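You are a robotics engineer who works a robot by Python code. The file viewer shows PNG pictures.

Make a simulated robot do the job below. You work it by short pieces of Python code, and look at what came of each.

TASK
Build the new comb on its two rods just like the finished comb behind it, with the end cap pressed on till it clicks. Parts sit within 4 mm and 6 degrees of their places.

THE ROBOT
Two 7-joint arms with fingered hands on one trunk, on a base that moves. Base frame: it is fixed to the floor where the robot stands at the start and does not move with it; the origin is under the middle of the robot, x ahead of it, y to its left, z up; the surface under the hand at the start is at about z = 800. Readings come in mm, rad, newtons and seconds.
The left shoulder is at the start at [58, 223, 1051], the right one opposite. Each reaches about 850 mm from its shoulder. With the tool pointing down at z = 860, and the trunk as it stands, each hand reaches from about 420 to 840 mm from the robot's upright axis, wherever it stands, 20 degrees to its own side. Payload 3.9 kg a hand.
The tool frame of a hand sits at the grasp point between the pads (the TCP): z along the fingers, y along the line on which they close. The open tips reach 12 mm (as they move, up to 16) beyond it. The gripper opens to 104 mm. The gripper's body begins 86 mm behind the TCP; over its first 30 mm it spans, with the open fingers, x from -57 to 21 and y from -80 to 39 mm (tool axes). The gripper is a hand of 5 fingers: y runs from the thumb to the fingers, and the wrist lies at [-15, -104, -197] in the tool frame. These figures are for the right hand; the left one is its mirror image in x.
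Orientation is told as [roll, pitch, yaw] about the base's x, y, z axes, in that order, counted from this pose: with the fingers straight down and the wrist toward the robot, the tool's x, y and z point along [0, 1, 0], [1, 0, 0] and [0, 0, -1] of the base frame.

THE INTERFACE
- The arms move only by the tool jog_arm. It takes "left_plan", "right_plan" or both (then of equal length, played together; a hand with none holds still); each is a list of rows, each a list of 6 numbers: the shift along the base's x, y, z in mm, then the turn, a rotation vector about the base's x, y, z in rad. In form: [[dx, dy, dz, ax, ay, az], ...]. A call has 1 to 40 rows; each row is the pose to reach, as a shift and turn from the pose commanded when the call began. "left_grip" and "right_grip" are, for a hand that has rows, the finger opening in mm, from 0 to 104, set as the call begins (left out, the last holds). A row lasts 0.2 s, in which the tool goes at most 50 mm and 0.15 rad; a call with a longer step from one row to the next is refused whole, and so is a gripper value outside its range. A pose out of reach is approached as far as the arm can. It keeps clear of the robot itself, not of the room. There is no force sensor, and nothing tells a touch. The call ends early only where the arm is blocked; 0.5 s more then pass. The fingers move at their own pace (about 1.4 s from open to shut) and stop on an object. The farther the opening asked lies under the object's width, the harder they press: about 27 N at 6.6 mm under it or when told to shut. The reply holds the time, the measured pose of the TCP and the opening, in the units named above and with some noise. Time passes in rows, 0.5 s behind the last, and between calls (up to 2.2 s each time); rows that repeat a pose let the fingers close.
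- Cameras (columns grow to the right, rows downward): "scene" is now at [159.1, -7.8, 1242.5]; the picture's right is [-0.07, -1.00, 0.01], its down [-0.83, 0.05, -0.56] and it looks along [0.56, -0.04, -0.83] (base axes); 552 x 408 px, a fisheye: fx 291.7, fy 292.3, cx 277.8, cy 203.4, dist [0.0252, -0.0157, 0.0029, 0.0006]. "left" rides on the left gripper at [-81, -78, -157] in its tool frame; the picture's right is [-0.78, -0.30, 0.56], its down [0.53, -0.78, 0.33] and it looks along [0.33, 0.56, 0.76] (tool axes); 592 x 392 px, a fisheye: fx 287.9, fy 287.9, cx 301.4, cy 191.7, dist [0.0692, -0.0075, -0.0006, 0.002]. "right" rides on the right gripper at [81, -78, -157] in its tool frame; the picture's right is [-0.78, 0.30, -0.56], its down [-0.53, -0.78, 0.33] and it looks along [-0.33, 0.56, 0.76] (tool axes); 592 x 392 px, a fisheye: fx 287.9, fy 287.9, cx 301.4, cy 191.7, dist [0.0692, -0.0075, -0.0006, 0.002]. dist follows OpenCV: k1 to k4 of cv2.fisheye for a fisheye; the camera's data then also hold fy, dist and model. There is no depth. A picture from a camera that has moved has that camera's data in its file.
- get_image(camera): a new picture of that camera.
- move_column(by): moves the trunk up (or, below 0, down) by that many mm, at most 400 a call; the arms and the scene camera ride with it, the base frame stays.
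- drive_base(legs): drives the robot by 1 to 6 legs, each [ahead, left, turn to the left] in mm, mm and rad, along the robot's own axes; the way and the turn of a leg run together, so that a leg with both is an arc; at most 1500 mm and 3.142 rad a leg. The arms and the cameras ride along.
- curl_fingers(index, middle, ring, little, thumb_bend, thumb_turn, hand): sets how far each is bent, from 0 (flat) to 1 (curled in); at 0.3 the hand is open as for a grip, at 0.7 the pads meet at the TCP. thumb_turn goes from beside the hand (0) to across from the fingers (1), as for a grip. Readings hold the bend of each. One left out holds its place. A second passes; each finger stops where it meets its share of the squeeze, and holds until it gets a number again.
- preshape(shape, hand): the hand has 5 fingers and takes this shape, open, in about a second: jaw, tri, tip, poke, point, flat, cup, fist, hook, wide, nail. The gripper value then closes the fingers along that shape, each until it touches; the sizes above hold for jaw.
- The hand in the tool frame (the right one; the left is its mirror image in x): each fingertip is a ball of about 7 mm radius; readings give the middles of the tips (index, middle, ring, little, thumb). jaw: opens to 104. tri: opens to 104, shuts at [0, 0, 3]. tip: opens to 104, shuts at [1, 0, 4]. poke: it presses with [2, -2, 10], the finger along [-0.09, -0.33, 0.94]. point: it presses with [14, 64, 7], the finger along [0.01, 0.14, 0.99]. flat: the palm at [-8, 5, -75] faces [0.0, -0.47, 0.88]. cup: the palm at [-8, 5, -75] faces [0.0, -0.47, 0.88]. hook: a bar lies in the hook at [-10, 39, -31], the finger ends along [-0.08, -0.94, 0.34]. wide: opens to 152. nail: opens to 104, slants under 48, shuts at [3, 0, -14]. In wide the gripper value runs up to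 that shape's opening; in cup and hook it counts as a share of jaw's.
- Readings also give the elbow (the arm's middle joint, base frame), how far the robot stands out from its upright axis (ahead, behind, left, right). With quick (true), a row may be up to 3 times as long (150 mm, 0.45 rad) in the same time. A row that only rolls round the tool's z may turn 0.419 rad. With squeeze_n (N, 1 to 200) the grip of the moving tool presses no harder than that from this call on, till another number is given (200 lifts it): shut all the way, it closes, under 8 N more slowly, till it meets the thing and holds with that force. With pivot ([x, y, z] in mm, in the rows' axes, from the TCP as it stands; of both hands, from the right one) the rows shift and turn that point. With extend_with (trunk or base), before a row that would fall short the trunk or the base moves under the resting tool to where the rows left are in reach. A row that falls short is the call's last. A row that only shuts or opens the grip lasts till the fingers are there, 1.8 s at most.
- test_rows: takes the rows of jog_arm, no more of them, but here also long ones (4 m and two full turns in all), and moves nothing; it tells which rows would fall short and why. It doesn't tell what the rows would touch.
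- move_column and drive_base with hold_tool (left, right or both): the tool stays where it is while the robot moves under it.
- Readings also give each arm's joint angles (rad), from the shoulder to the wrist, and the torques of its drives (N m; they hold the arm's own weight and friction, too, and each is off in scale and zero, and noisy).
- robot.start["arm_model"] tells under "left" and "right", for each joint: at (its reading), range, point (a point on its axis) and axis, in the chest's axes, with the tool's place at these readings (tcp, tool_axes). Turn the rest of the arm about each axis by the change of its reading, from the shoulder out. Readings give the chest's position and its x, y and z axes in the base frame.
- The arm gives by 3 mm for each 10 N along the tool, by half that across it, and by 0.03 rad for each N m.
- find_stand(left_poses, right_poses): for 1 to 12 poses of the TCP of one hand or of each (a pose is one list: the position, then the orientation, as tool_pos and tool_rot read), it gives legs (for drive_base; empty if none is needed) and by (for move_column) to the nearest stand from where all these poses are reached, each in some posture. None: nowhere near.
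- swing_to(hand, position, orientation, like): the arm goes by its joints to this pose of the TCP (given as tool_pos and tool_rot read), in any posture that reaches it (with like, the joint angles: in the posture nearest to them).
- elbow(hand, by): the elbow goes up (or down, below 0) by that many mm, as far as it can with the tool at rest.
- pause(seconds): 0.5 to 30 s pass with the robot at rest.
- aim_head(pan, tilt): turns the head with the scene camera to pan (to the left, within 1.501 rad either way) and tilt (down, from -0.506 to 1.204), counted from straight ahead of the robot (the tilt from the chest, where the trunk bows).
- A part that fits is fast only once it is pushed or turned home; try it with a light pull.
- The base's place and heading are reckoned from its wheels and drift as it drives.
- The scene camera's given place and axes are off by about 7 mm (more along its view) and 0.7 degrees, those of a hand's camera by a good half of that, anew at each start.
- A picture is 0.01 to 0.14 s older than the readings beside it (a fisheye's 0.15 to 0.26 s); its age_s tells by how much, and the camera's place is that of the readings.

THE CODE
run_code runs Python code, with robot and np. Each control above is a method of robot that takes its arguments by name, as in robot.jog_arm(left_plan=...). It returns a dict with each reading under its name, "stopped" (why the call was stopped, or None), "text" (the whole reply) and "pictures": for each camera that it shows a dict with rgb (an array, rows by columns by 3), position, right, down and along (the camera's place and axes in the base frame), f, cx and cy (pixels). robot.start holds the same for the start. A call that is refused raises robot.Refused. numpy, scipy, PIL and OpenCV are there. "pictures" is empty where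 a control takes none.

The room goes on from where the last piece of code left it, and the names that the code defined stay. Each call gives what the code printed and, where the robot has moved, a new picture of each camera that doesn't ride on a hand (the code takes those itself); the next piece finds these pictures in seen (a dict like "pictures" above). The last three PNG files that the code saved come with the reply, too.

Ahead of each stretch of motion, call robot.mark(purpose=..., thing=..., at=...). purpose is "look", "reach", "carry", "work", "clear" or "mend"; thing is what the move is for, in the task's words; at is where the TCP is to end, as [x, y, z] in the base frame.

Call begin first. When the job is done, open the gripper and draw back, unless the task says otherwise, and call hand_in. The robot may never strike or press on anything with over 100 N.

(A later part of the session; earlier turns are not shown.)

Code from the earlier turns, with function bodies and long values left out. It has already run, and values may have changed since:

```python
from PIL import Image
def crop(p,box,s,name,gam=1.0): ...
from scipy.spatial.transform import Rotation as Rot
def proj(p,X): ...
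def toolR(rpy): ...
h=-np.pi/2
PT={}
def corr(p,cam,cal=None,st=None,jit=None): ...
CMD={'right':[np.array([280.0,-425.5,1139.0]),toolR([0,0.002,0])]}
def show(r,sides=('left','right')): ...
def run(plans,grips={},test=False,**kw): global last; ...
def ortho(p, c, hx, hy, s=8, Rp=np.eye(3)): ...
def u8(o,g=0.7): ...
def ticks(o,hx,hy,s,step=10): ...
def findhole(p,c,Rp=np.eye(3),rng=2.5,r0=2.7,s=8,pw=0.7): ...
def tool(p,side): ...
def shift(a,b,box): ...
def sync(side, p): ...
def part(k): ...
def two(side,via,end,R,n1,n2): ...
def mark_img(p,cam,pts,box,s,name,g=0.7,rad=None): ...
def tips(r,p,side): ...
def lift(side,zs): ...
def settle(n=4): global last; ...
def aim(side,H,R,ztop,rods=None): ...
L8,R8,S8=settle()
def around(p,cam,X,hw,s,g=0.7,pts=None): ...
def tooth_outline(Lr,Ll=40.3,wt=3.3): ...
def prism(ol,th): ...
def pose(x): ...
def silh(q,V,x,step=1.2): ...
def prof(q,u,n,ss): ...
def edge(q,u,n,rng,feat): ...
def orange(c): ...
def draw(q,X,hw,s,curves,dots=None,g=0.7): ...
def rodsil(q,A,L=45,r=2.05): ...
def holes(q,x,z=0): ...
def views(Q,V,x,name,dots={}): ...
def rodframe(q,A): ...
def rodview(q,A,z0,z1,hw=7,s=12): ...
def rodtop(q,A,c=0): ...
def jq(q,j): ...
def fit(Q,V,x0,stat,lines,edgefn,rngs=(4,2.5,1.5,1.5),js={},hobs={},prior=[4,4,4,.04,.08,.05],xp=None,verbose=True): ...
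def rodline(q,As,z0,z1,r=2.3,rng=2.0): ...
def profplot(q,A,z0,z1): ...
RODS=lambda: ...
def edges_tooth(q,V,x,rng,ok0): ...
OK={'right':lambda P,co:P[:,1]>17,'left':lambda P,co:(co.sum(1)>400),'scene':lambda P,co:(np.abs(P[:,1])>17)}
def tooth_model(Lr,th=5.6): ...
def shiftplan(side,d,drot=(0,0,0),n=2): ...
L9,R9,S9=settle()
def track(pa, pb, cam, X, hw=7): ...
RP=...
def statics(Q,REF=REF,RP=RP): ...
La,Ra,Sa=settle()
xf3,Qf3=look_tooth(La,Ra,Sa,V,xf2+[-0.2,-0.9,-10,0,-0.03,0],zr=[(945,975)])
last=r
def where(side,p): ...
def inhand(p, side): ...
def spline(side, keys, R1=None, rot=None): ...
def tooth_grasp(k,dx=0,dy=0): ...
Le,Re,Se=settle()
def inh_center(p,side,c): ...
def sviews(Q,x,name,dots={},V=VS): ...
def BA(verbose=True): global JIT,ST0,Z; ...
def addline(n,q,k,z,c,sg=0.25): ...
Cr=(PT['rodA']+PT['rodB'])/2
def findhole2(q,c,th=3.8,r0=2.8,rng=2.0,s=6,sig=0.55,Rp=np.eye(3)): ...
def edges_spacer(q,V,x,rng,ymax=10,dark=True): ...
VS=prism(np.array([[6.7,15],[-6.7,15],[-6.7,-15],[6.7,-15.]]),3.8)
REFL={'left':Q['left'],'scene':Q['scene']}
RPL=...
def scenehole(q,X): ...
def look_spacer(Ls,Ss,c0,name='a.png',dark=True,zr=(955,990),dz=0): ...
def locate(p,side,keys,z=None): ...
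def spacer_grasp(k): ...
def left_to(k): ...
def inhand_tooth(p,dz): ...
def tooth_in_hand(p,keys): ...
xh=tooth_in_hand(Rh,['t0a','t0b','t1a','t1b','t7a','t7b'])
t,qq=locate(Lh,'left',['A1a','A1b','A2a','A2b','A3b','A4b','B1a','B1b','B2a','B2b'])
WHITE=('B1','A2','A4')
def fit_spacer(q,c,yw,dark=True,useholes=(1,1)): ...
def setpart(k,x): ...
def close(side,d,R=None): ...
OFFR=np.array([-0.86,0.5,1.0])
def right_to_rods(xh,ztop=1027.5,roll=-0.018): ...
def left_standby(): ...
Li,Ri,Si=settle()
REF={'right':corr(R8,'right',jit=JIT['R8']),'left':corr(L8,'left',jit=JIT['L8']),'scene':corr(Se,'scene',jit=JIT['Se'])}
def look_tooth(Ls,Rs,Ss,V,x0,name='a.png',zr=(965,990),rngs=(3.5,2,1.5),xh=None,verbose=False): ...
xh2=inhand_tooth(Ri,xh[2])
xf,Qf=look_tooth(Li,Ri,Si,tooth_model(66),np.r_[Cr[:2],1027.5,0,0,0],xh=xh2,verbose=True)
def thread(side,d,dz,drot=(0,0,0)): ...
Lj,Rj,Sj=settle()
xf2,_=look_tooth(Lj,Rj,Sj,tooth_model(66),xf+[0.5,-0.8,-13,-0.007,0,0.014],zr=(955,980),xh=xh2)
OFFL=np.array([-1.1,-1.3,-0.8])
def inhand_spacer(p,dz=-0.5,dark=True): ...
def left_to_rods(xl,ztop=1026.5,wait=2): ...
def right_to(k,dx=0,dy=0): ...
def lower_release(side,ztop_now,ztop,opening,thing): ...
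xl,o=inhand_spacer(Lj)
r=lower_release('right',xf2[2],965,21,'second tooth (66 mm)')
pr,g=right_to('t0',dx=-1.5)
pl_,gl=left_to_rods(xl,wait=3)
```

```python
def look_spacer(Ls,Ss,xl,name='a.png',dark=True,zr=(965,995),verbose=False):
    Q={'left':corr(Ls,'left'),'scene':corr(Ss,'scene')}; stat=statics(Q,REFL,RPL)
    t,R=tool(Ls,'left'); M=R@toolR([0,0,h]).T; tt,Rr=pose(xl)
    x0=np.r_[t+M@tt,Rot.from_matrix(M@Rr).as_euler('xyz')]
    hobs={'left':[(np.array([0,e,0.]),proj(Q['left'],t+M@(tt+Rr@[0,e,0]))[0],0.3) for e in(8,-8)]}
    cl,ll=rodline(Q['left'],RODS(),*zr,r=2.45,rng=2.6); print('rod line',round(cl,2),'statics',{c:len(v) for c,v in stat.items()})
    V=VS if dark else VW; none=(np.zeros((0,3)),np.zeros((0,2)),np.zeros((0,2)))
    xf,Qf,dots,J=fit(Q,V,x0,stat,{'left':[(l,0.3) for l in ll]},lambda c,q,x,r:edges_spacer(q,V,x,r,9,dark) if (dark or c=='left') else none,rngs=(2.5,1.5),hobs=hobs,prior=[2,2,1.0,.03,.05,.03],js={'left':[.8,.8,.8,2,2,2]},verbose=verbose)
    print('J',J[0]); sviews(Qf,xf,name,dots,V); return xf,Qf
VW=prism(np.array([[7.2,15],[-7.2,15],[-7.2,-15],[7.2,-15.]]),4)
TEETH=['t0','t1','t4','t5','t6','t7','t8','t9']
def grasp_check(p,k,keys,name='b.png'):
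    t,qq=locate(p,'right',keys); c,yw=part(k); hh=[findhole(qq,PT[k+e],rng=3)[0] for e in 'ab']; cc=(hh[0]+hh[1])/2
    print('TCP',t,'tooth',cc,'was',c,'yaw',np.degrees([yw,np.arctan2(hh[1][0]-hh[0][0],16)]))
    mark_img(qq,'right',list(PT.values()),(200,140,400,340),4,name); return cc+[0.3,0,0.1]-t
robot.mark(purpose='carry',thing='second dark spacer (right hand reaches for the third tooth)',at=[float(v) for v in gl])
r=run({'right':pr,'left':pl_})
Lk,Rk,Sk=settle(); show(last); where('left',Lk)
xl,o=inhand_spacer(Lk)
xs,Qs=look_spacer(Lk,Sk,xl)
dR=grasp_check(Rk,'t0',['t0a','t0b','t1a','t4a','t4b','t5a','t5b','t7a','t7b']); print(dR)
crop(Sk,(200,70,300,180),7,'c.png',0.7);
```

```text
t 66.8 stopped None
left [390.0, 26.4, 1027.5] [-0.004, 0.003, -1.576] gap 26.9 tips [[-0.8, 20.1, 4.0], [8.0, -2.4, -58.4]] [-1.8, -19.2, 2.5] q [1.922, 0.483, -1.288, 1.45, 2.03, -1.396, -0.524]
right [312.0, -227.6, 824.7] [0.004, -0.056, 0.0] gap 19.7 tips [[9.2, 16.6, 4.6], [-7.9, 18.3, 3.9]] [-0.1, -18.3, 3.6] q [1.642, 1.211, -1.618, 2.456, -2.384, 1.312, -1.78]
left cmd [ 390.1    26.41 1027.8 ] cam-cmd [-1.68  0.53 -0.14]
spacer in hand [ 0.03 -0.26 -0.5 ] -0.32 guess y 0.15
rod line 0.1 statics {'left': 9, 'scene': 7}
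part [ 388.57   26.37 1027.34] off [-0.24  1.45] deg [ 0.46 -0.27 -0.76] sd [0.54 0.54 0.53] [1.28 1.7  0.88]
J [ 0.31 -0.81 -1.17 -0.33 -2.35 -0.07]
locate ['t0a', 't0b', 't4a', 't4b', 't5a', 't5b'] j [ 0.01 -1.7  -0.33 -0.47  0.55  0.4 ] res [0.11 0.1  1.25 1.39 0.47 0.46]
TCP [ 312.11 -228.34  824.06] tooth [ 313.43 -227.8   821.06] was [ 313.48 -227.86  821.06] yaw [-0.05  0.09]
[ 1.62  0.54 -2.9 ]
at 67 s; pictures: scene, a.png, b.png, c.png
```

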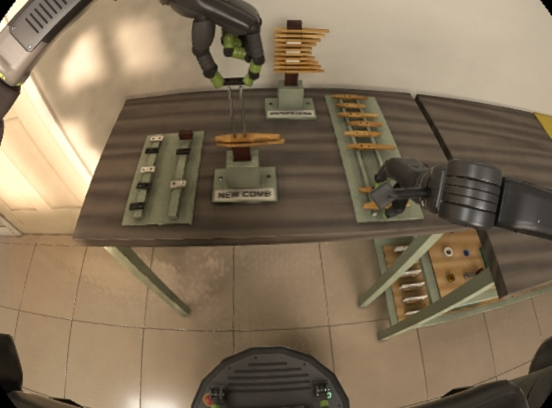

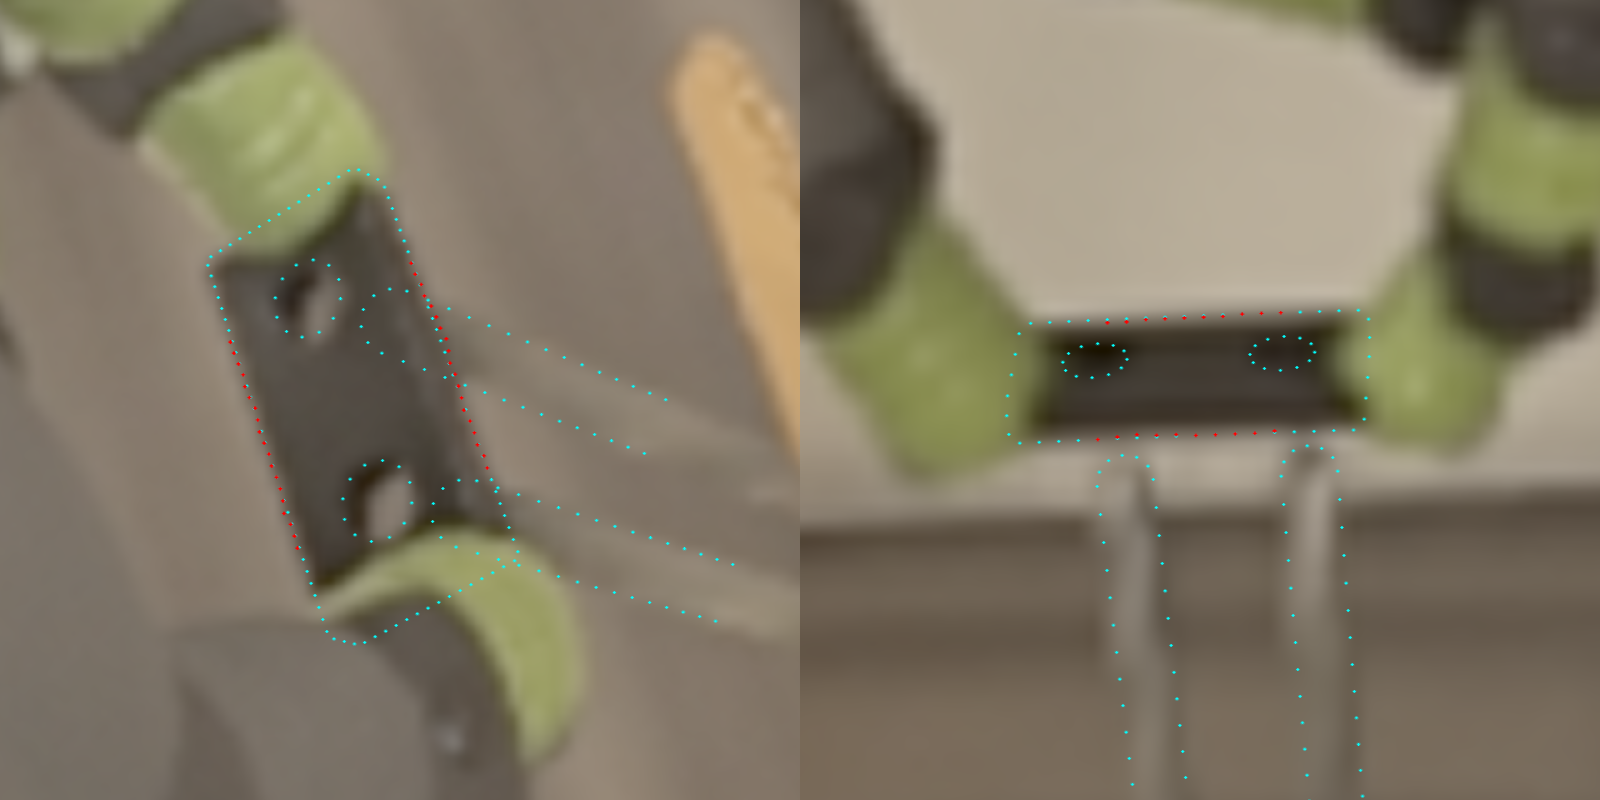

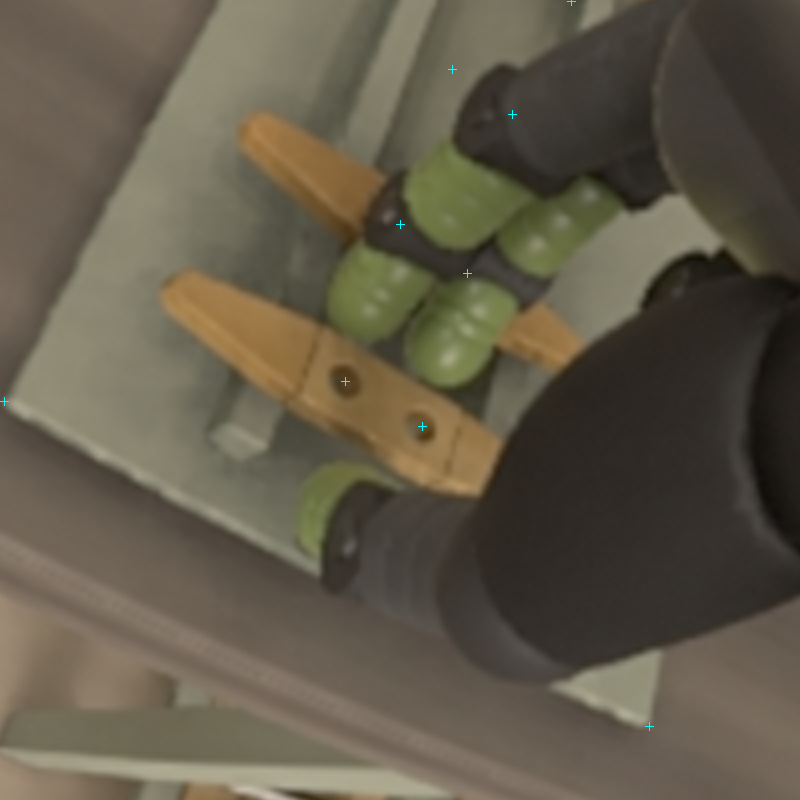

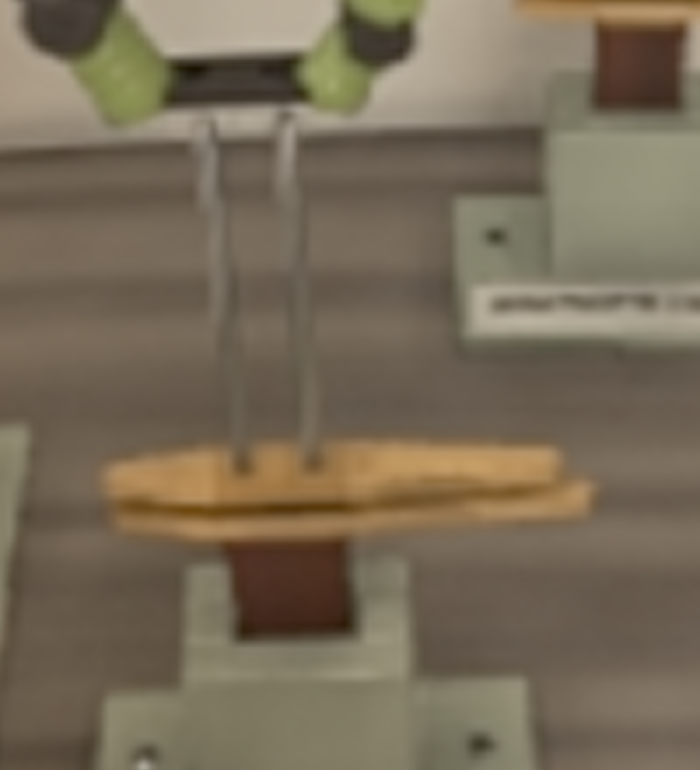

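```python
def sp_thread(xs,dR=None,thing='spacer',bias=(-0.1,0.1),ztop=1013.0):
    d=-(xs[:2]-Cr[:2]-bias); dz=xs[2]-ztop; pl={'left':thread('left',d,dz,(0,0,-np.degrees(xs[5])*0.6))}
    if dR is not None: pl['right']=[(CMD['right'][0]+np.array(dR)*u,CMD['right'][1]) for u in(0.5,1)]
    robot.mark(purpose='carry',thing=thing,at=[float(v) for v in pl['left'][-1][0]]); r=run(pl); 
    L,R,S=settle(); show(last)
    a=draw(corr(L,'left'),Cr,(35,35),8,[],None,0.55); b=draw(corr(S,'scene'),Cr,(28,28),10,[],None,0.7); Image.fromarray(np.hstack([a,b])).save('a.png')
    return L,R,S
Ll,Rl,Sl=sp_thread(xs,[0.9,0.5,-2.9],'second dark spacer')
dR=grasp_check(Rl,'t0',['t0a','t0b','t5a','t5b','t7a','t7b']); print(dR)
```

```text
t 68.9 stopped None
left [390.5, 25.1, 1014.0] [-0.004, 0.0, -1.568] gap 25.2 tips [[-0.9, 20.0, 2.9], [8.0, -2.4, -58.4]] [-1.1, -19.3, 2.9] q [1.927, 0.499, -1.326, 1.478, 2.035, -1.356, -0.52]
right [313.6, -227.6, 824.8] [0.008, -0.064, 0.001] gap 19.5 tips [[8.3, 16.3, 4.2], [-7.6, 16.7, 3.6]] [-0.1, -18.3, 3.6] q [1.648, 1.215, -1.611, 2.459, -2.381, 1.312, -1.782]
locate ['t0a', 't0b', 't5a', 't5b'] j [-0.16 -0.21  0.21 -0.2  -0.45 -0.29] res [0.09 0.08 0.05 0.07]
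TCP [ 312.14 -227.2   824.86] tooth [ 313.5  -227.87  821.06] was [ 313.48 -227.86  821.06] yaw [-0.05 -0.22]
[ 1.66 -0.67 -3.7 ]
at 69 s; pictures: scene, a.png, b.png
```

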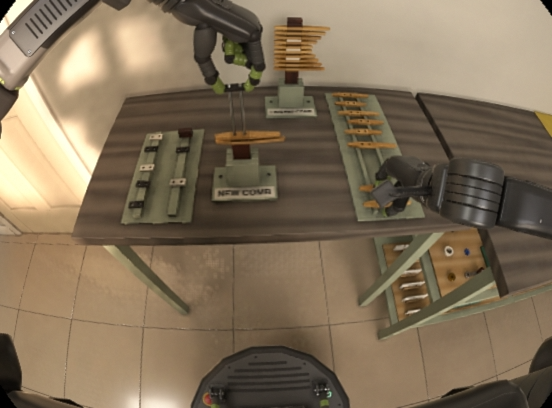

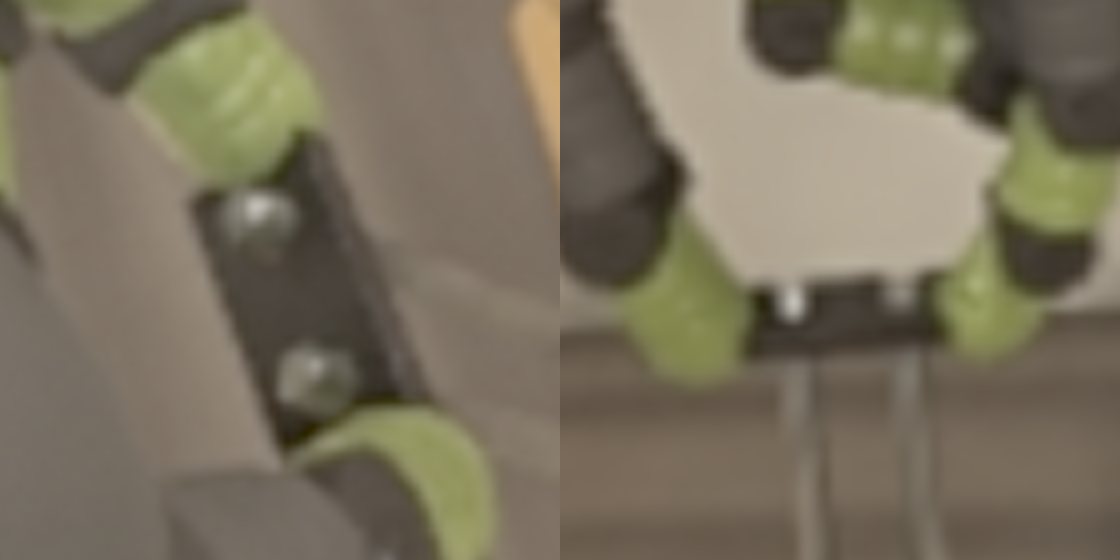

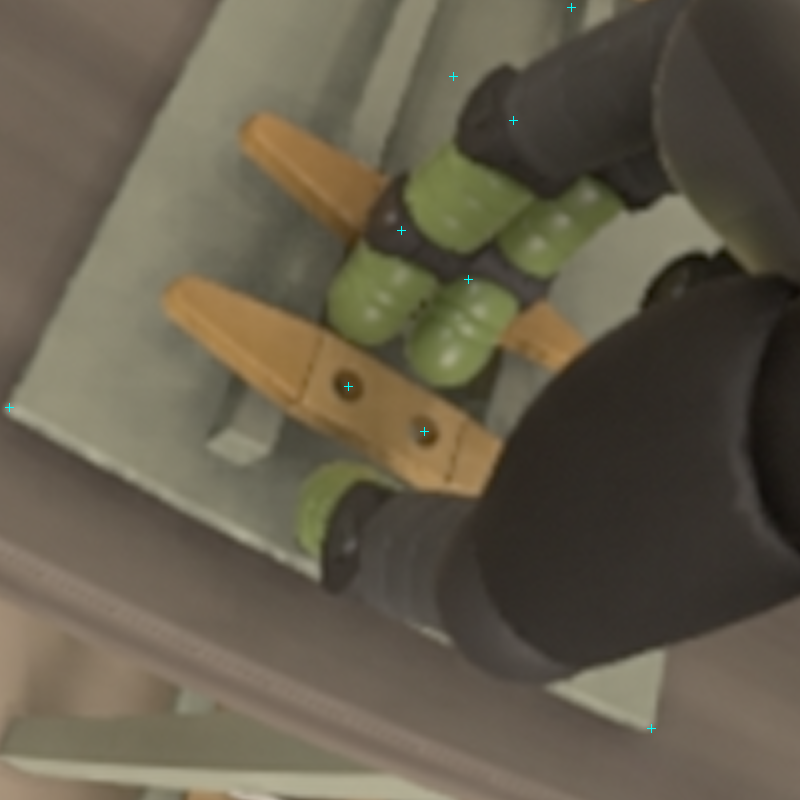

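```python
p,R=CMD['right']; print(p); pL,RL=CMD['left']
robot.mark(purpose='mend',thing='third tooth (58 mm): fingers off its neighbour',at=[309.5,-228,821])
r=run({'right':[(p+d,R) for d in np.array([[-0.5,-0.5,6.5],[-3.8,-0.5,6.2],[-4.4,-0.5,3.2]])],'left':[(pL-[0,0,z],RL) for z in(4,9,12)]})
Lm,Rm,Sm=settle(); show(last)
dR=grasp_check(Rm,'t0',['t5a','t5b','t7a','t7b','t6a','t8a']); print(dR); where('right',Rm)
```

```text
[ 313.88 -227.66  816.9 ]
t 70.5 stopped None
left [390.9, 24.5, 1002.5] [-0.003, 0.001, -1.569] gap 25.2 tips [[0.1, 18.8, 2.8], [8.0, -2.4, -58.4]] [0.1, -18.6, 2.8] q [1.906, 0.506, -1.33, 1.501, 2.019, -1.337, -0.518]
right [307.0, -229.1, 822.4] [0.005, -0.051, -0.002] gap 20.0 tips [[7.9, 16.6, 3.7], [-8.0, 18.6, 4.3]] [-0.2, -18.7, 3.3] q [1.644, 1.222, -1.609, 2.471, -2.374, 1.325, -1.782]
locate ['t5a', 't5b', 't7b', 't6a'] j [ 0.46  0.41  0.45  0.1  -0.97  0.08] res [0.04 0.4  0.23 0.06]
TCP [ 308.99 -229.77  822.06] tooth [ 310.83 -228.64  821.06] was [ 313.48 -227.86  821.06] yaw [-0.05  0.39]
[ 2.14  1.13 -0.89]
right cmd [ 309.48 -228.16  820.1 ] cam-cmd [-1.1  -2.04  1.43]
at 71 s; pictures: scene, b.png
```

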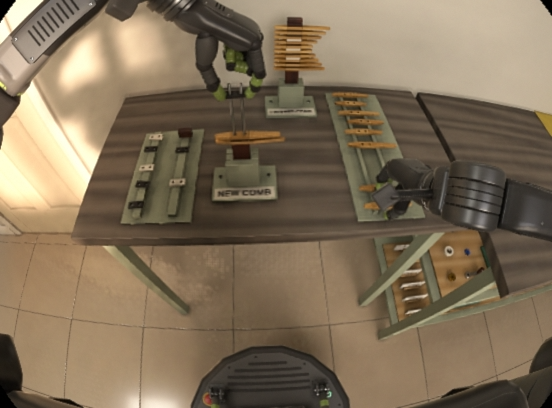

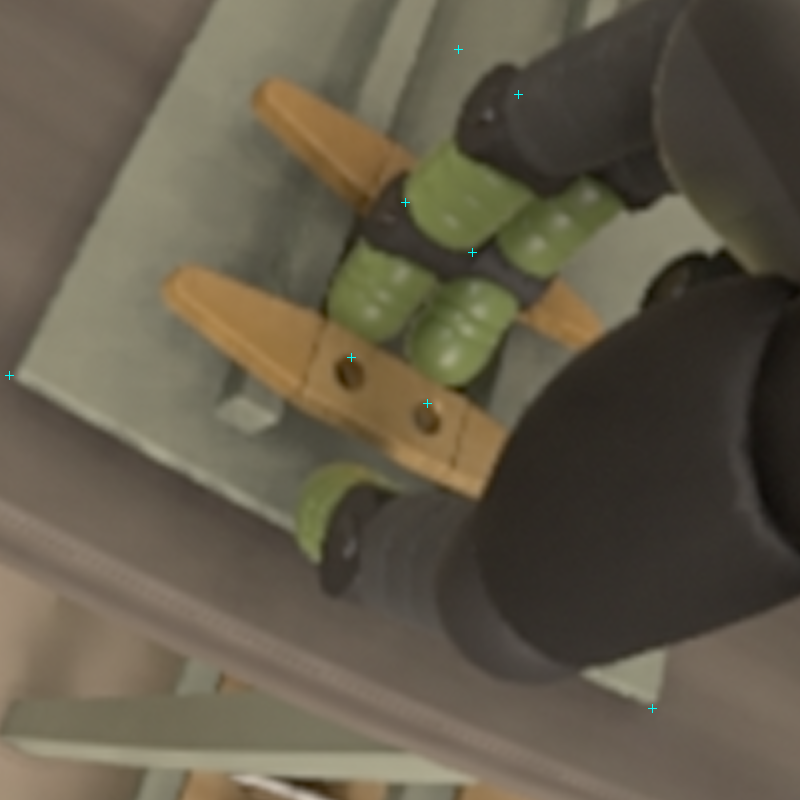

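```python
robot.mark(purpose='clear',thing='second dark spacer (right hand grips the third tooth)',at=[float(v) for v in CMD['left'][0]])
r=run({'right':[(CMD['right'][0]+[0.8,1,-0.3],CMD['right'][1])]*2,'left':[tuple(CMD['left'])]*2},{'right':0,'left':40}); show(r)
def spacer_grasp(k):
    c,yw=part(k); return np.array([c[0]+1.0,c[1]+0.3,820.9]),toolR([0,0,h+yw])
pl_,g=left_to('B1'); robot.mark(purpose='reach',thing='first white spacer',at=[float(v) for v in g])
r=run({'left':pl_})
Ln,Rn_,Sn=settle(); show(last); where('left',Ln)
def spacer_check(p,k,keys,name='a.png'):
    t,qq=locate(p,'left',keys); c,yw=part(k); x,Vv=fit_spacer(qq,c,yw,k not in WHITE)
    print('TCP',t,'spacer',x[:3],'was',c,'yaw',np.degrees([yw,x[5]]))
    Image.fromarray(draw(qq,c,(70,55),7,[silh(qq,Vv,x)[1],holes(qq,x),proj(qq,list(PT.values()))],None,0.6)).save(name)
    return x[:3]+[0.2,0,0.4]-t,x[5]
dL,yw=spacer_check(Ln,'B1',['A0a','A0b','A1a','A1b','A2a','A2b','A3b','A4b','B1a','B1b']); print(dL)
xh=tooth_in_hand(Rn_,['t5a','t5b','t7a','t7b','t6a','t8a'])
crop(Sn,(200,70,300,180),6,'c.png',0.7); crop(Rn_,(220,170,380,310),5,'b.png',0.7);
```

```text
t 72.3 stopped None
left [390.7, 23.0, 1001.3] [-0.003, 0.003, -1.569] gap 42.1 tips [[-1.1, 26.3, 3.5], [7.5, -3.7, -48.3]] [0.0, -28.5, 3.1] q [1.906, 0.506, -1.33, 1.501, 2.019, -1.337, -0.518]
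right [309.4, -227.9, 820.4] [0.0, -0.052, -0.003] gap 10.3 tips [[7.8, 12.1, 3.8], [-10.0, 12.3, 4.1]] [-0.6, -12.5, 2.2] q [1.642, 1.206, -1.609, 2.468, -2.381, 1.335, -1.772]
t 76.3 stopped None
left [378.5, 151.4, 821.2] [-0.004, 0.003, -1.566] gap 42.1 tips [[-1.1, 26.3, 3.5], [7.5, -3.7, -48.3]] [0.0, -28.5, 3.1] q [1.539, 0.874, -1.389, 1.695, 1.918, -1.161, -0.85]
right [309.7, -227.9, 820.6] [-0.001, -0.054, -0.003] gap 8.9 tips [[7.8, 12.1, 3.8], [-10.2, 11.5, 4.4]] [-0.6, -12.5, 2.2] q [1.635, 1.206, -1.614, 2.461, -2.389, 1.33, -1.77]
left cmd [378.94 152.12 820.9 ] cam-cmd [-1.13 -0.34  0.1 ]
locate ['A0a', 'A0b', 'A1a', 'A1b', 'A2a', 'A2b', 'A3b', 'A4b', 'B1a', 'B1b'] j [ 1.1  -0.03 -0.5  -0.96 -0.05 -0.27] res [2.9  0.23 0.73 0.33 0.11 0.31 0.28 0.29 0.23 0.58]
TCP [378.89 151.57 820.58] spacer [377.7  152.07 819.97] was [377.94 151.82 819.97] yaw [0.03 0.31]
[-0.99  0.5  -0.21]
locate ['t5b', 't7a', 't7b'] j [-0.03 -0.27 -0.28 -0.06  0.29 -0.95] res [0.23 0.15 0.12]
in hand [-0.61 -0.09 -1.03] -0.89 holes [array([-0.46,  7.84, -1.03]), array([-0.84, -8.17, -1.03])] 67
at 76 s; pictures: scene, a.png, c.png, b.png
```

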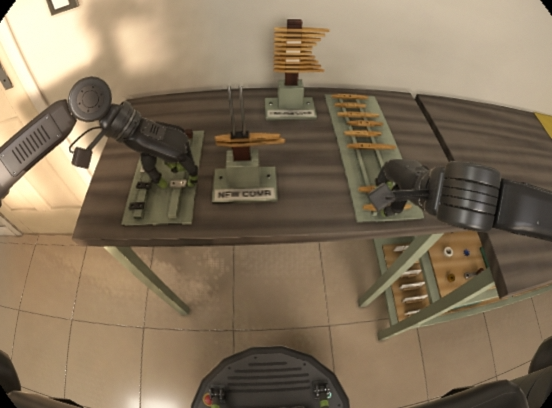

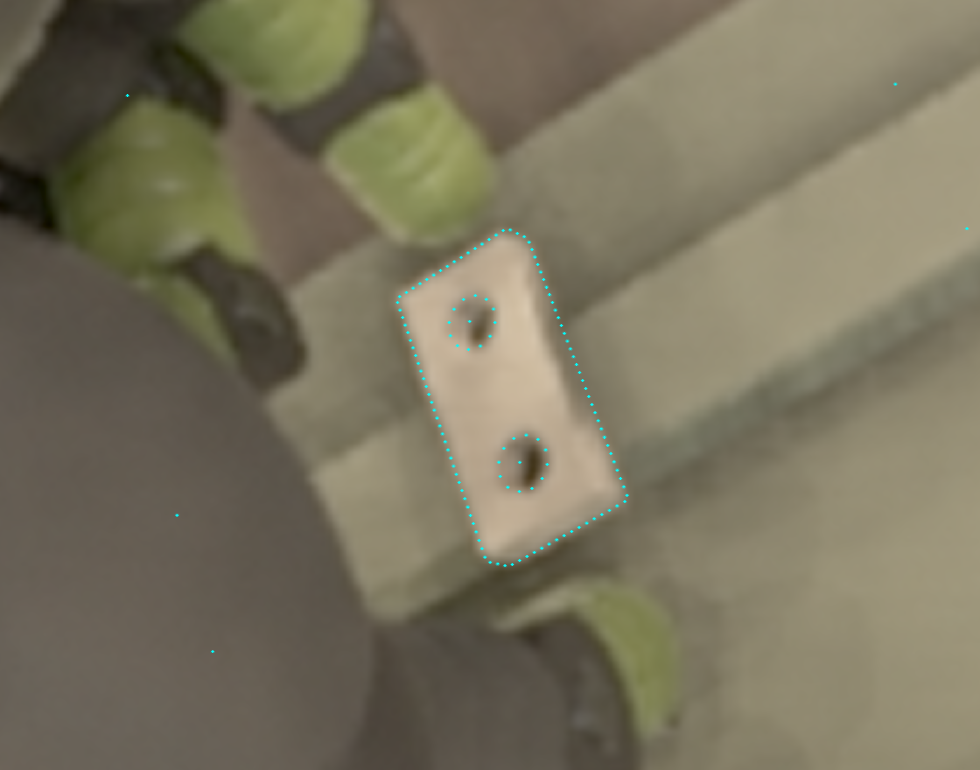

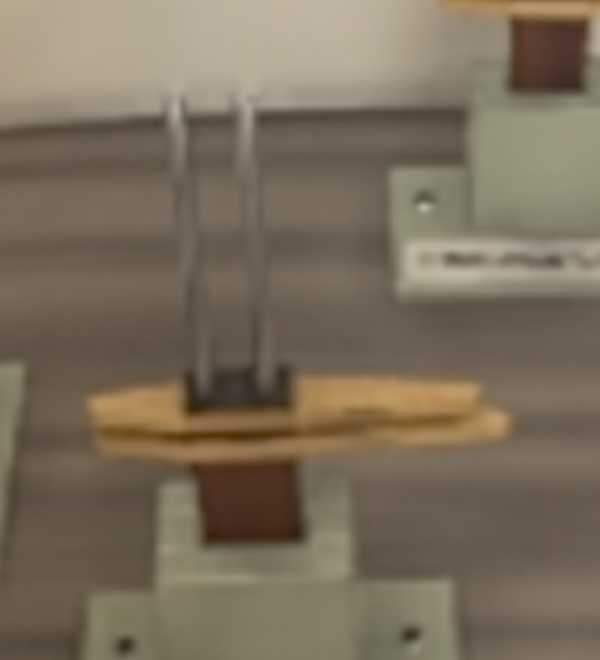

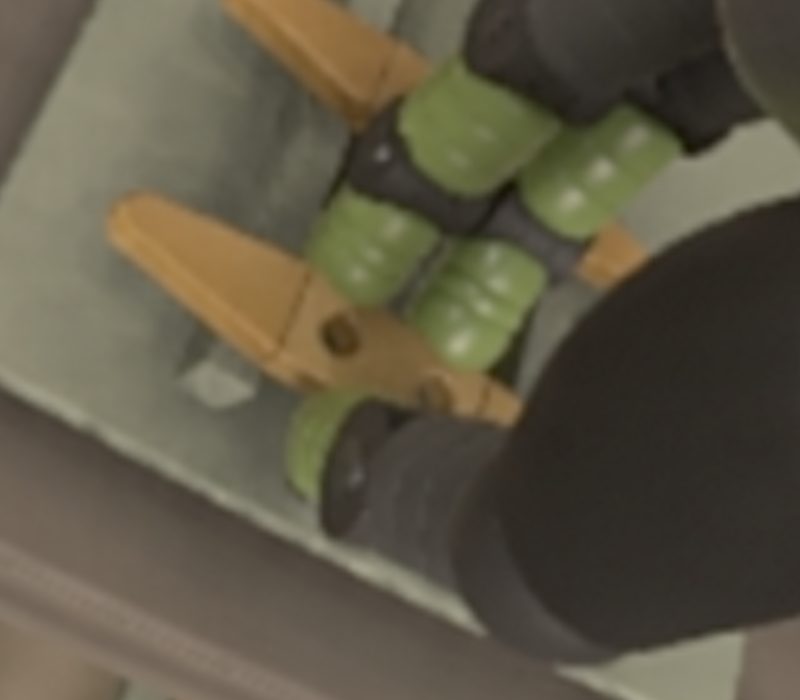

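```python
OFFR=np.array([-0.9,1.0,0.9])
def do_tooth_hover(xh,Lr,thing,roll=-0.02,zr=(970,995),standby=True):
    pr,g=right_to_rods(xh,roll=roll); pl={'right':pr}
    if standby: pl['left']=left_standby()
    a={}
    n=max(len(v) for v in pl.values())
    p0,Ra=CMD['right']; txt=robot.test_rows(right_plan=[[float(x) for x in np.r_[p-p0,Rot.from_matrix(R@Ra.T).as_rotvec()]] for p,R in pr])['text']
    if 'every row is in reach' not in txt: print(txt); return
    robot.mark(purpose='carry',thing=thing,at=[float(v) for v in g]); r=run(pl)
    L,R,S=settle(); show(last); where('right',R)
    xh2=inhand_tooth(R,xh[2]); xf,Qf=look_tooth(L,R,S,tooth_model(Lr),np.r_[Cr[:2],1027.5,0,0,0],xh=xh2,zr=zr)
    return xf,xh2,(L,R,S)
robot.mark(purpose='reach',thing='first white spacer',at=[377.9,152,820.4])
r=close('left',np.array([-0.7,0.4,-0.2])); show(r,['left'])
out=do_tooth_hover(xh,58,'third tooth (58 mm)')
if out: xf,xh2,PIC=out
```

```text
t 78.0 stopped None
left [378.0, 151.7, 821.5] [-0.004, 0.003, -1.566] gap 22.3 tips [[-0.2, 18.6, 4.2], [7.6, -3.1, -54.4]] [-0.7, -20.0, 3.2] q [1.539, 0.876, -1.389, 1.7, 1.918, -1.161, -0.848]
t 82.9 stopped None
left [361.7, 156.6, 896.3] [-0.004, 0.002, -1.566] gap 22.3 tips [[-0.2, 18.6, 4.2], [8.2, -2.6, -59.0]] [0.1, -20.5, 2.9] q [1.658, 0.911, -1.332, 1.765, 1.988, -1.269, -0.747]
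right [389.3, 24.8, 1028.8] [-0.017, -0.05, 0.012] gap 10.4 tips [[8.7, 10.8, 2.9], [-8.5, 11.5, 3.1]] [-0.3, -12.4, 3.3] q [2.089, 0.253, -1.422, 1.749, -1.892, 1.689, -1.707]
right cmd [ 390.32   24.01 1027.63] cam-cmd [-2.25  0.91  1.19]
in hand [-0.43  0.25 -1.03] 0.69 holes [array([-0.32,  8.2 , -1.03]), array([-1.08, -8.2 , -1.03])] 67
rod lines 0.02 -0.05 statics {'right': 6, 'left': 9, 'scene': 7}
part [ 387.77   25.45 1028.11] off [-1.04  0.53] deg [-1.19  0.79  0.61] sd [0.34 0.31 0.26] [0.3  1.07 0.41]
at 83 s; pictures: scene, a.png
```

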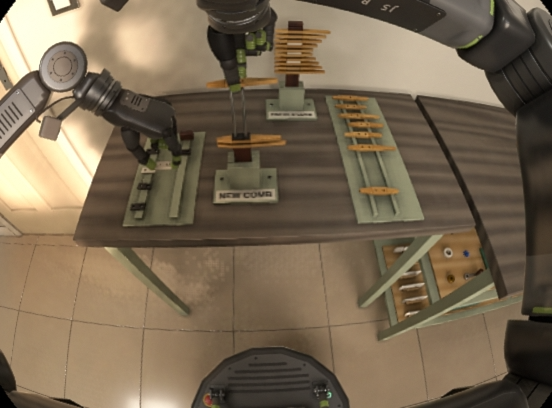

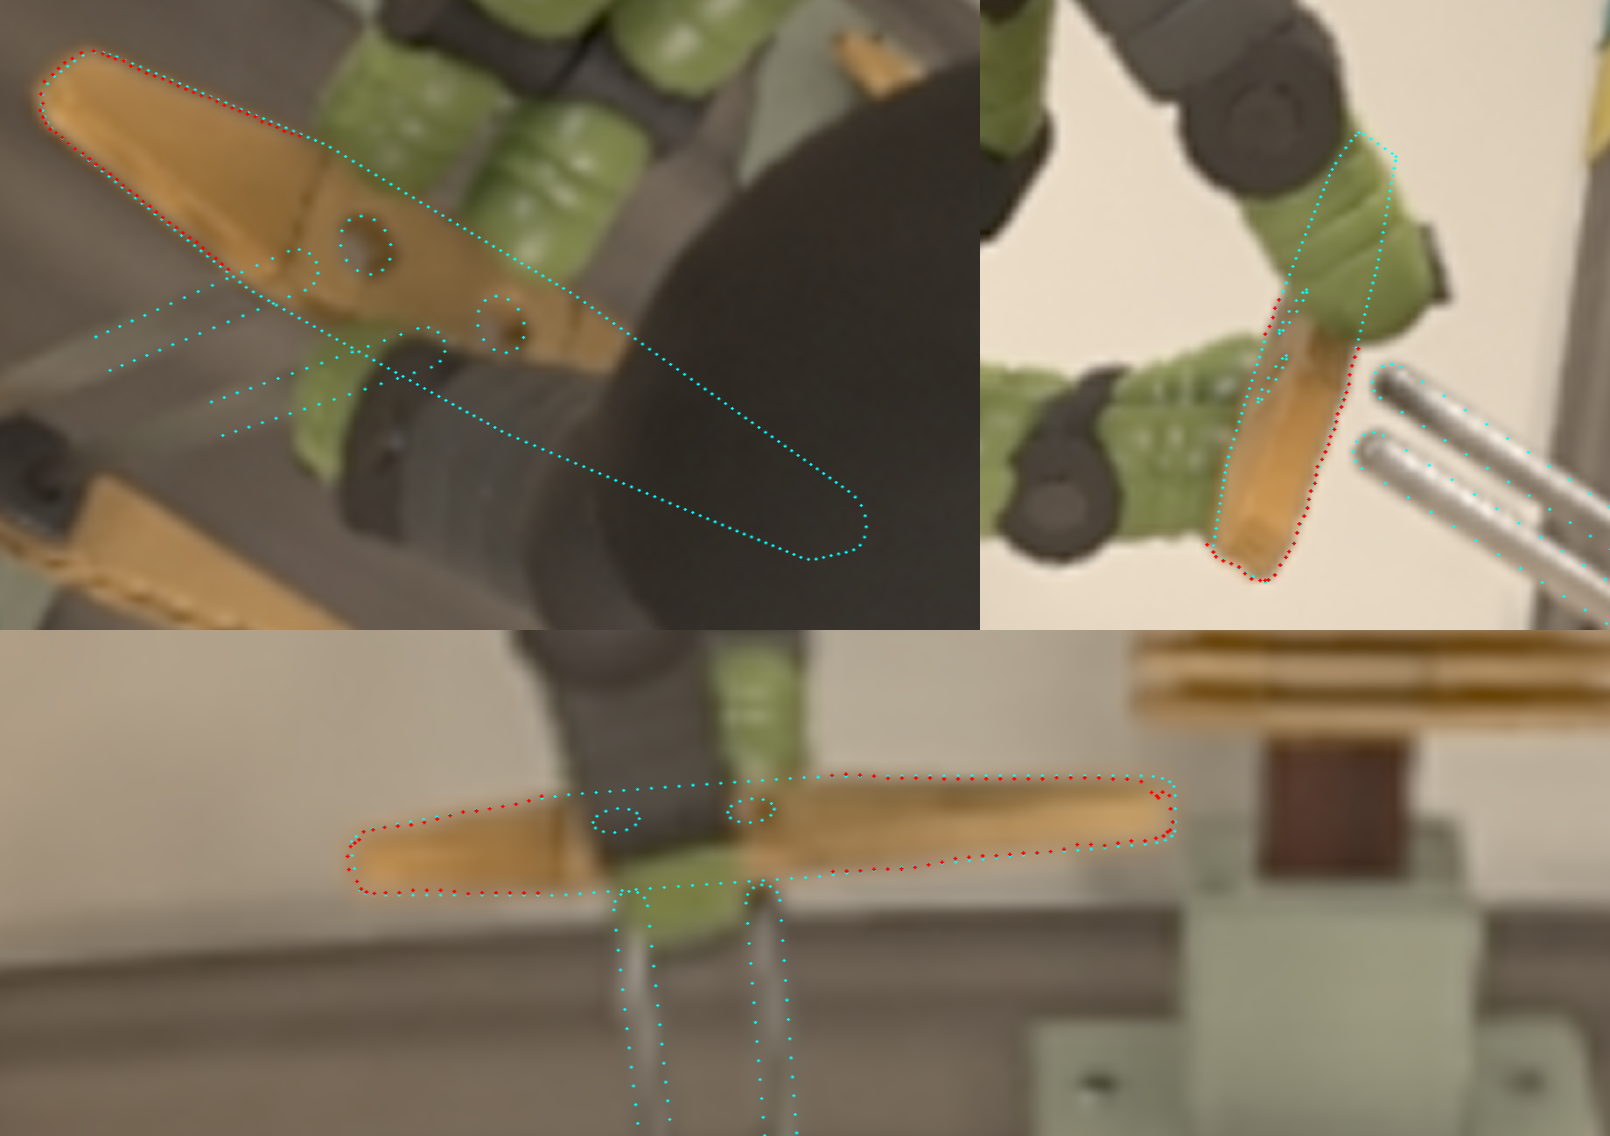

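```python
def tooth_thread(xf,xh2,Lr,thing,ztop=1014.0,tgt=(0.3,0.5)):
    d=np.array(tgt)-(xf[:2]-Cr[:2]); dz=xf[2]-ztop; dr=np.array([-np.degrees(xf[3])*0.7,0,(-0.4-np.degrees(xf[5]))*0.7]); dr[np.abs(dr)<0.35]=0
    pl={'right':thread('right',d,dz,dr)}; robot.mark(purpose='carry',thing=thing,at=[float(v) for v in pl['right'][-1][0]]); r=run(pl)
    L,R,S=settle(); show(last,['right'])
    x,_=look_tooth(L,R,S,tooth_model(Lr),xf+np.r_[d,-dz,np.radians(dr)],zr=(965,985),xh=xh2); return x,(L,R,S)
xf2,PIC=tooth_thread(xf,xh2,58,'third tooth (58 mm)')
xl,o=inhand_spacer(PIC[0],dark=False); Image.fromarray(o).save('c.png')
# look at the remaining teeth from here
qq=corr(PIC[2],'scene'); qq=corr(Ln,'left')
Image.fromarray(ticks(u8(ortho(corr(Rn_,'right'),[500,-240,821],170,70,4)),170,70,4,20)).save('b.png')
```

```text
t 84.9 stopped None
right [392.0, 25.0, 1015.7] [-0.011, -0.051, 0.002] gap 9.8 tips [[9.1, 12.2, 3.3], [-8.6, 12.2, 4.0]] [1.3, -12.1, 2.6] q [2.065, 0.258, -1.44, 1.766, -1.916, 1.674, -1.679]
rod lines -1.79 1.08 statics {'right': 6, 'left': 9, 'scene': 7}
part [ 391.33   24.7  1013.07] off [ 2.52 -0.22] deg [ 0.38  0.77 -1.3 ] sd [0.42 0.36 0.3 ] [0.31 1.14 0.41]
spacer in hand [ 0.32  1.59 -0.5 ] -0.9 guess y 1.55
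at 85 s; pictures: scene, a.png, c.png, b.png
```

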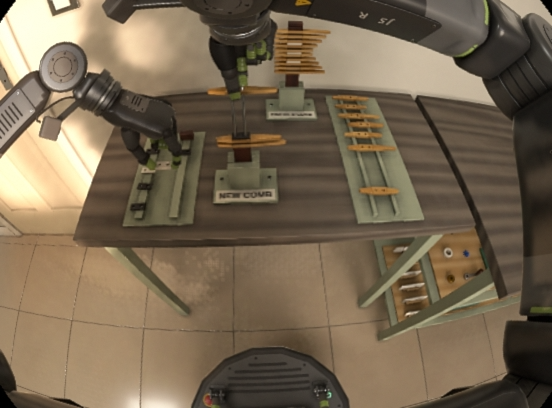

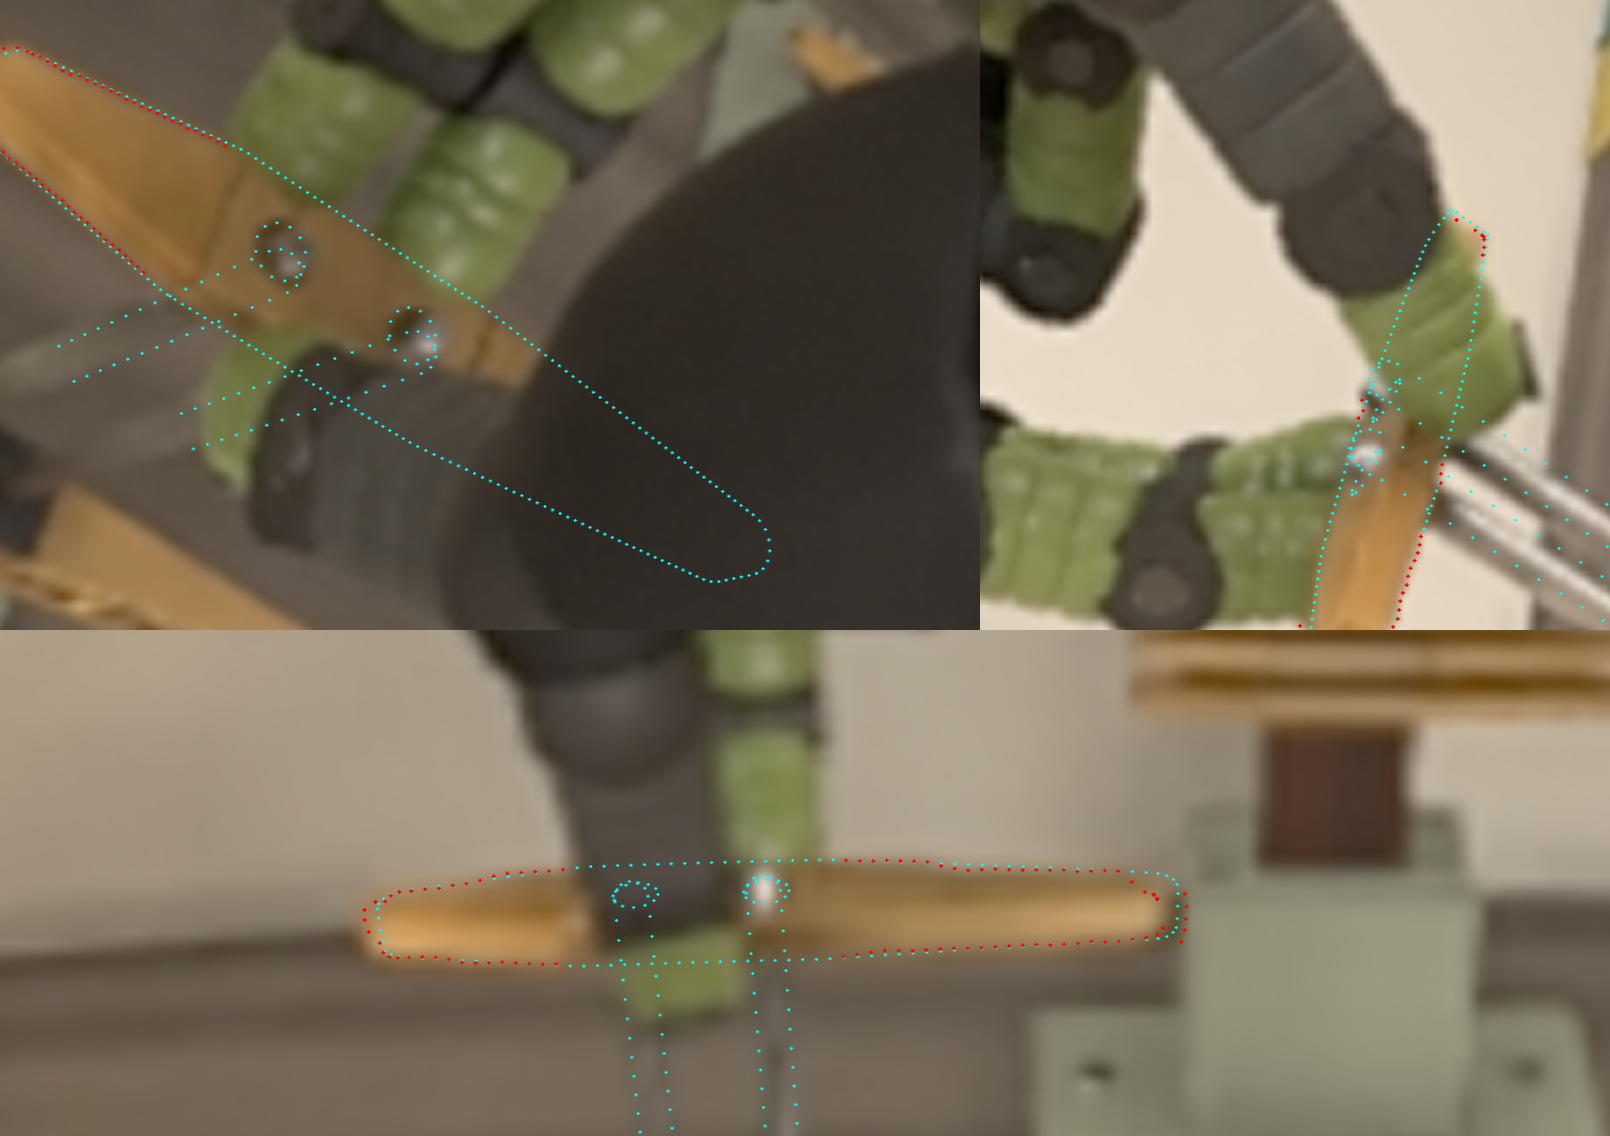

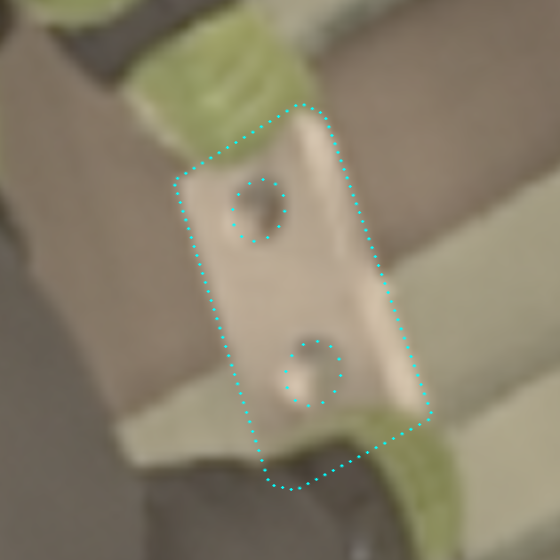

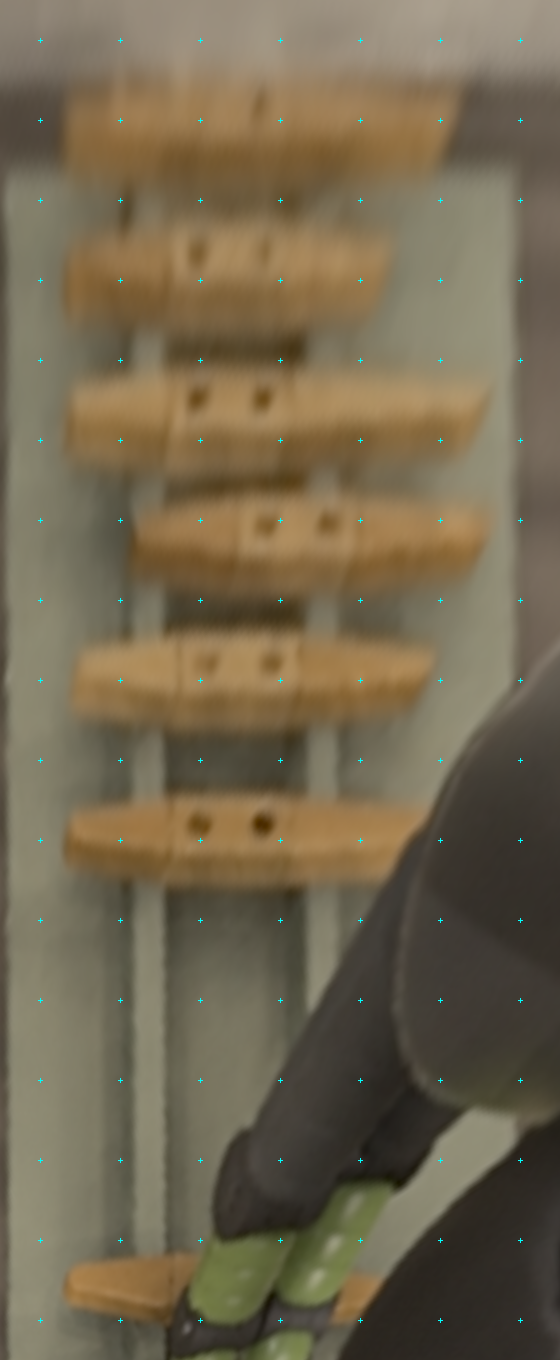

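```python
def right_to(k,dx=0,dy=0,up=0):
    g,Rg=tooth_grasp(k,dx+0.7,dy+0.2); g[2]=820.3+up; p=CMD['right'][0]; top=np.array([p[0],p[1],1032.]); n0=max(2,int(np.ceil((1032-p[2])/19)))
    m=np.array([p[0]+(g[0]-p[0])*0.2,-105,1028]); w=np.array([g[0]-(g[0]-p[0])*0.05,g[1]+8,905]); n1=int(np.ceil(np.linalg.norm(w-m)/36))
    tail=[(n0+6+n1,g+[0,0,24]),(n0+9+n1,g)] if up==0 else [(n0+6+n1,g+[0,0,18]),(n0+8+n1,g)]
    return spline('right',[(n0,top),(n0+1,top+[0,-14,13]),(n0+4,m),(n0+4+n1,w)]+tail,Rg,(n0+1,n0+5+n1)),g
def testplan(pl):
    a={}; n=max(len(v) for v in pl.values())
    for s,v in pl.items():
        v=v+[v[-1]]*(n-len(v)); p0,Ra=CMD[s]; a[s+'_plan']=[[float(x) for x in np.r_[p-p0,Rot.from_matrix(R@Ra.T).as_rotvec()]] for p,R in v]
    t=robot.test_rows(**a)['text']; assert 'every row is in reach' in t,t
r=lower_release('right',xf2[2],966,18,'third tooth (58 mm)'); show(r,['right'])
OFFL=np.array([-1.3,-0.4,-0.4])
pr,g=right_to('t5',dx=-0.7,up=15); pl_,gl=left_to_rods(xl,wait=3); pl={'right':pr,'left':pl_}; testplan(pl)
robot.mark(purpose='carry',thing='first white spacer (right hand reaches for the fourth tooth)',at=[float(v) for v in gl])
r=run(pl)
Lk,Rk,Sk=settle(); show(last); where('left',Lk); where('right',Rk)
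xl,o=inhand_spacer(Lk,dark=False)
xs,Qs=look_spacer(Lk,Sk,xl,dark=False,zr=(970,998))
def survey(p,ref,ks,name='b.png'):
    t,qq=locate(p,'right',ref)
    for k in ks:
        hh=[findhole(qq,PT[k+e],rng=4.5) for e in 'ab']; print(k,'was',part(k)[0],'holes',[(a[:2],round(b,2)) for a,b in hh])
    print('TCP',t); c=part(ks[0])[0]
    Image.fromarray(ticks(u8(ortho(qq,[round(c[0],-1),-230,Z['tooth']],70,70,6)),70,70,6,10)).save(name); return t,qq
t,qq=survey(Rk,['t5a','t5b','t7a','t7b','t8a','t8b','t9a','t9b','t6a'],['t5','t4','t1','t6'])
crop(Sk,(200,70,300,180),6,'c.png',0.7);
```

```text
t 87.7 stopped None
right [389.5, 25.8, 967.3] [-0.005, -0.051, 0.003] gap 16.6 tips [[9.0, 15.5, 4.7], [-9.4, 15.3, 4.5]] [0.4, -16.7, 2.8] q [1.991, 0.272, -1.501, 1.834, -1.995, 1.628, -1.611]
t 92.9 stopped None
left [390.0, 22.7, 1027.1] [-0.001, -0.001, -1.561] gap 22.2 tips [[-0.2, 18.6, 4.2], [8.2, -2.6, -59.0]] [0.1, -20.5, 2.9] q [1.92, 0.487, -1.29, 1.47, 2.018, -1.381, -0.497]
right [502.3, -227.5, 836.9] [-0.003, -0.051, 0.003] gap 16.7 tips [[9.0, 15.5, 4.7], [-8.3, 16.0, 3.9]] [0.4, -16.7, 2.8] q [1.669, 0.867, -1.546, 1.733, -2.192, 1.124, -2.14]
left cmd [ 389.79   23.73 1027.4 ] cam-cmd [-1.17 -0.21  0.46]
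right cmd [ 503.41 -230.25  835.3 ] cam-cmd [-3.09  1.58  1.23]
spacer in hand [ 0.37  0.48 -0.5 ] -0.67 guess y 1.55
rod line 0.05 statics {'left': 9, 'scene': 8}
part [ 389.17   23.84 1026.78] off [ 0.36 -1.08] deg [ 0.25  3.55 -0.25] sd [0.63 0.65 1.14] [1.35 2.45 0.95]
J [-0.03 -0.46 -0.72  1.62 -1.39 -0.39]
locate ['t5a', 't5b', 't7a', 't8a', 't8b', 't9a', 't9b'] j [ 0.99 -0.12 -0.35 -0.13 -0.63 -1.66] res [0.18 0.34 0.15 0.22 0.13 0.06 0.08]
t5 was [ 503.11 -229.95  821.06] holes [(array([ 503.22, -222.09]), np.float64(0.53)), (array([ 502.85, -238.01]), np.float64(0.52))]
t4 was [ 459.53 -228.01  821.06] holes [(array([ 462.56, -219.86]), np.float64(0.62)), (array([ 462.44, -235.87]), np.float64(0.63))]
code15:16: RuntimeWarning: invalid value encountered in scalar divide
  return np.array(c,float)+Rp@[(w*DX).sum()/w.sum(),(w*DY).sum()/w.sum(),0],S.max()
t1 was [ 346.1  -228.    821.06] holes [(array([nan, nan]), np.float64(0.0)), (array([nan, nan]), np.float64(0.0))]
t6 was [ 537.52 -244.58  821.06] holes [(array([ 536.04, -240.68]), np.float64(0.27)), (array([ 539.41, -248.27]), np.float64(0.28))]
TCP [ 501.28 -228.95  836.24]
at 93 s; pictures: scene, a.png, b.png, c.png
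```

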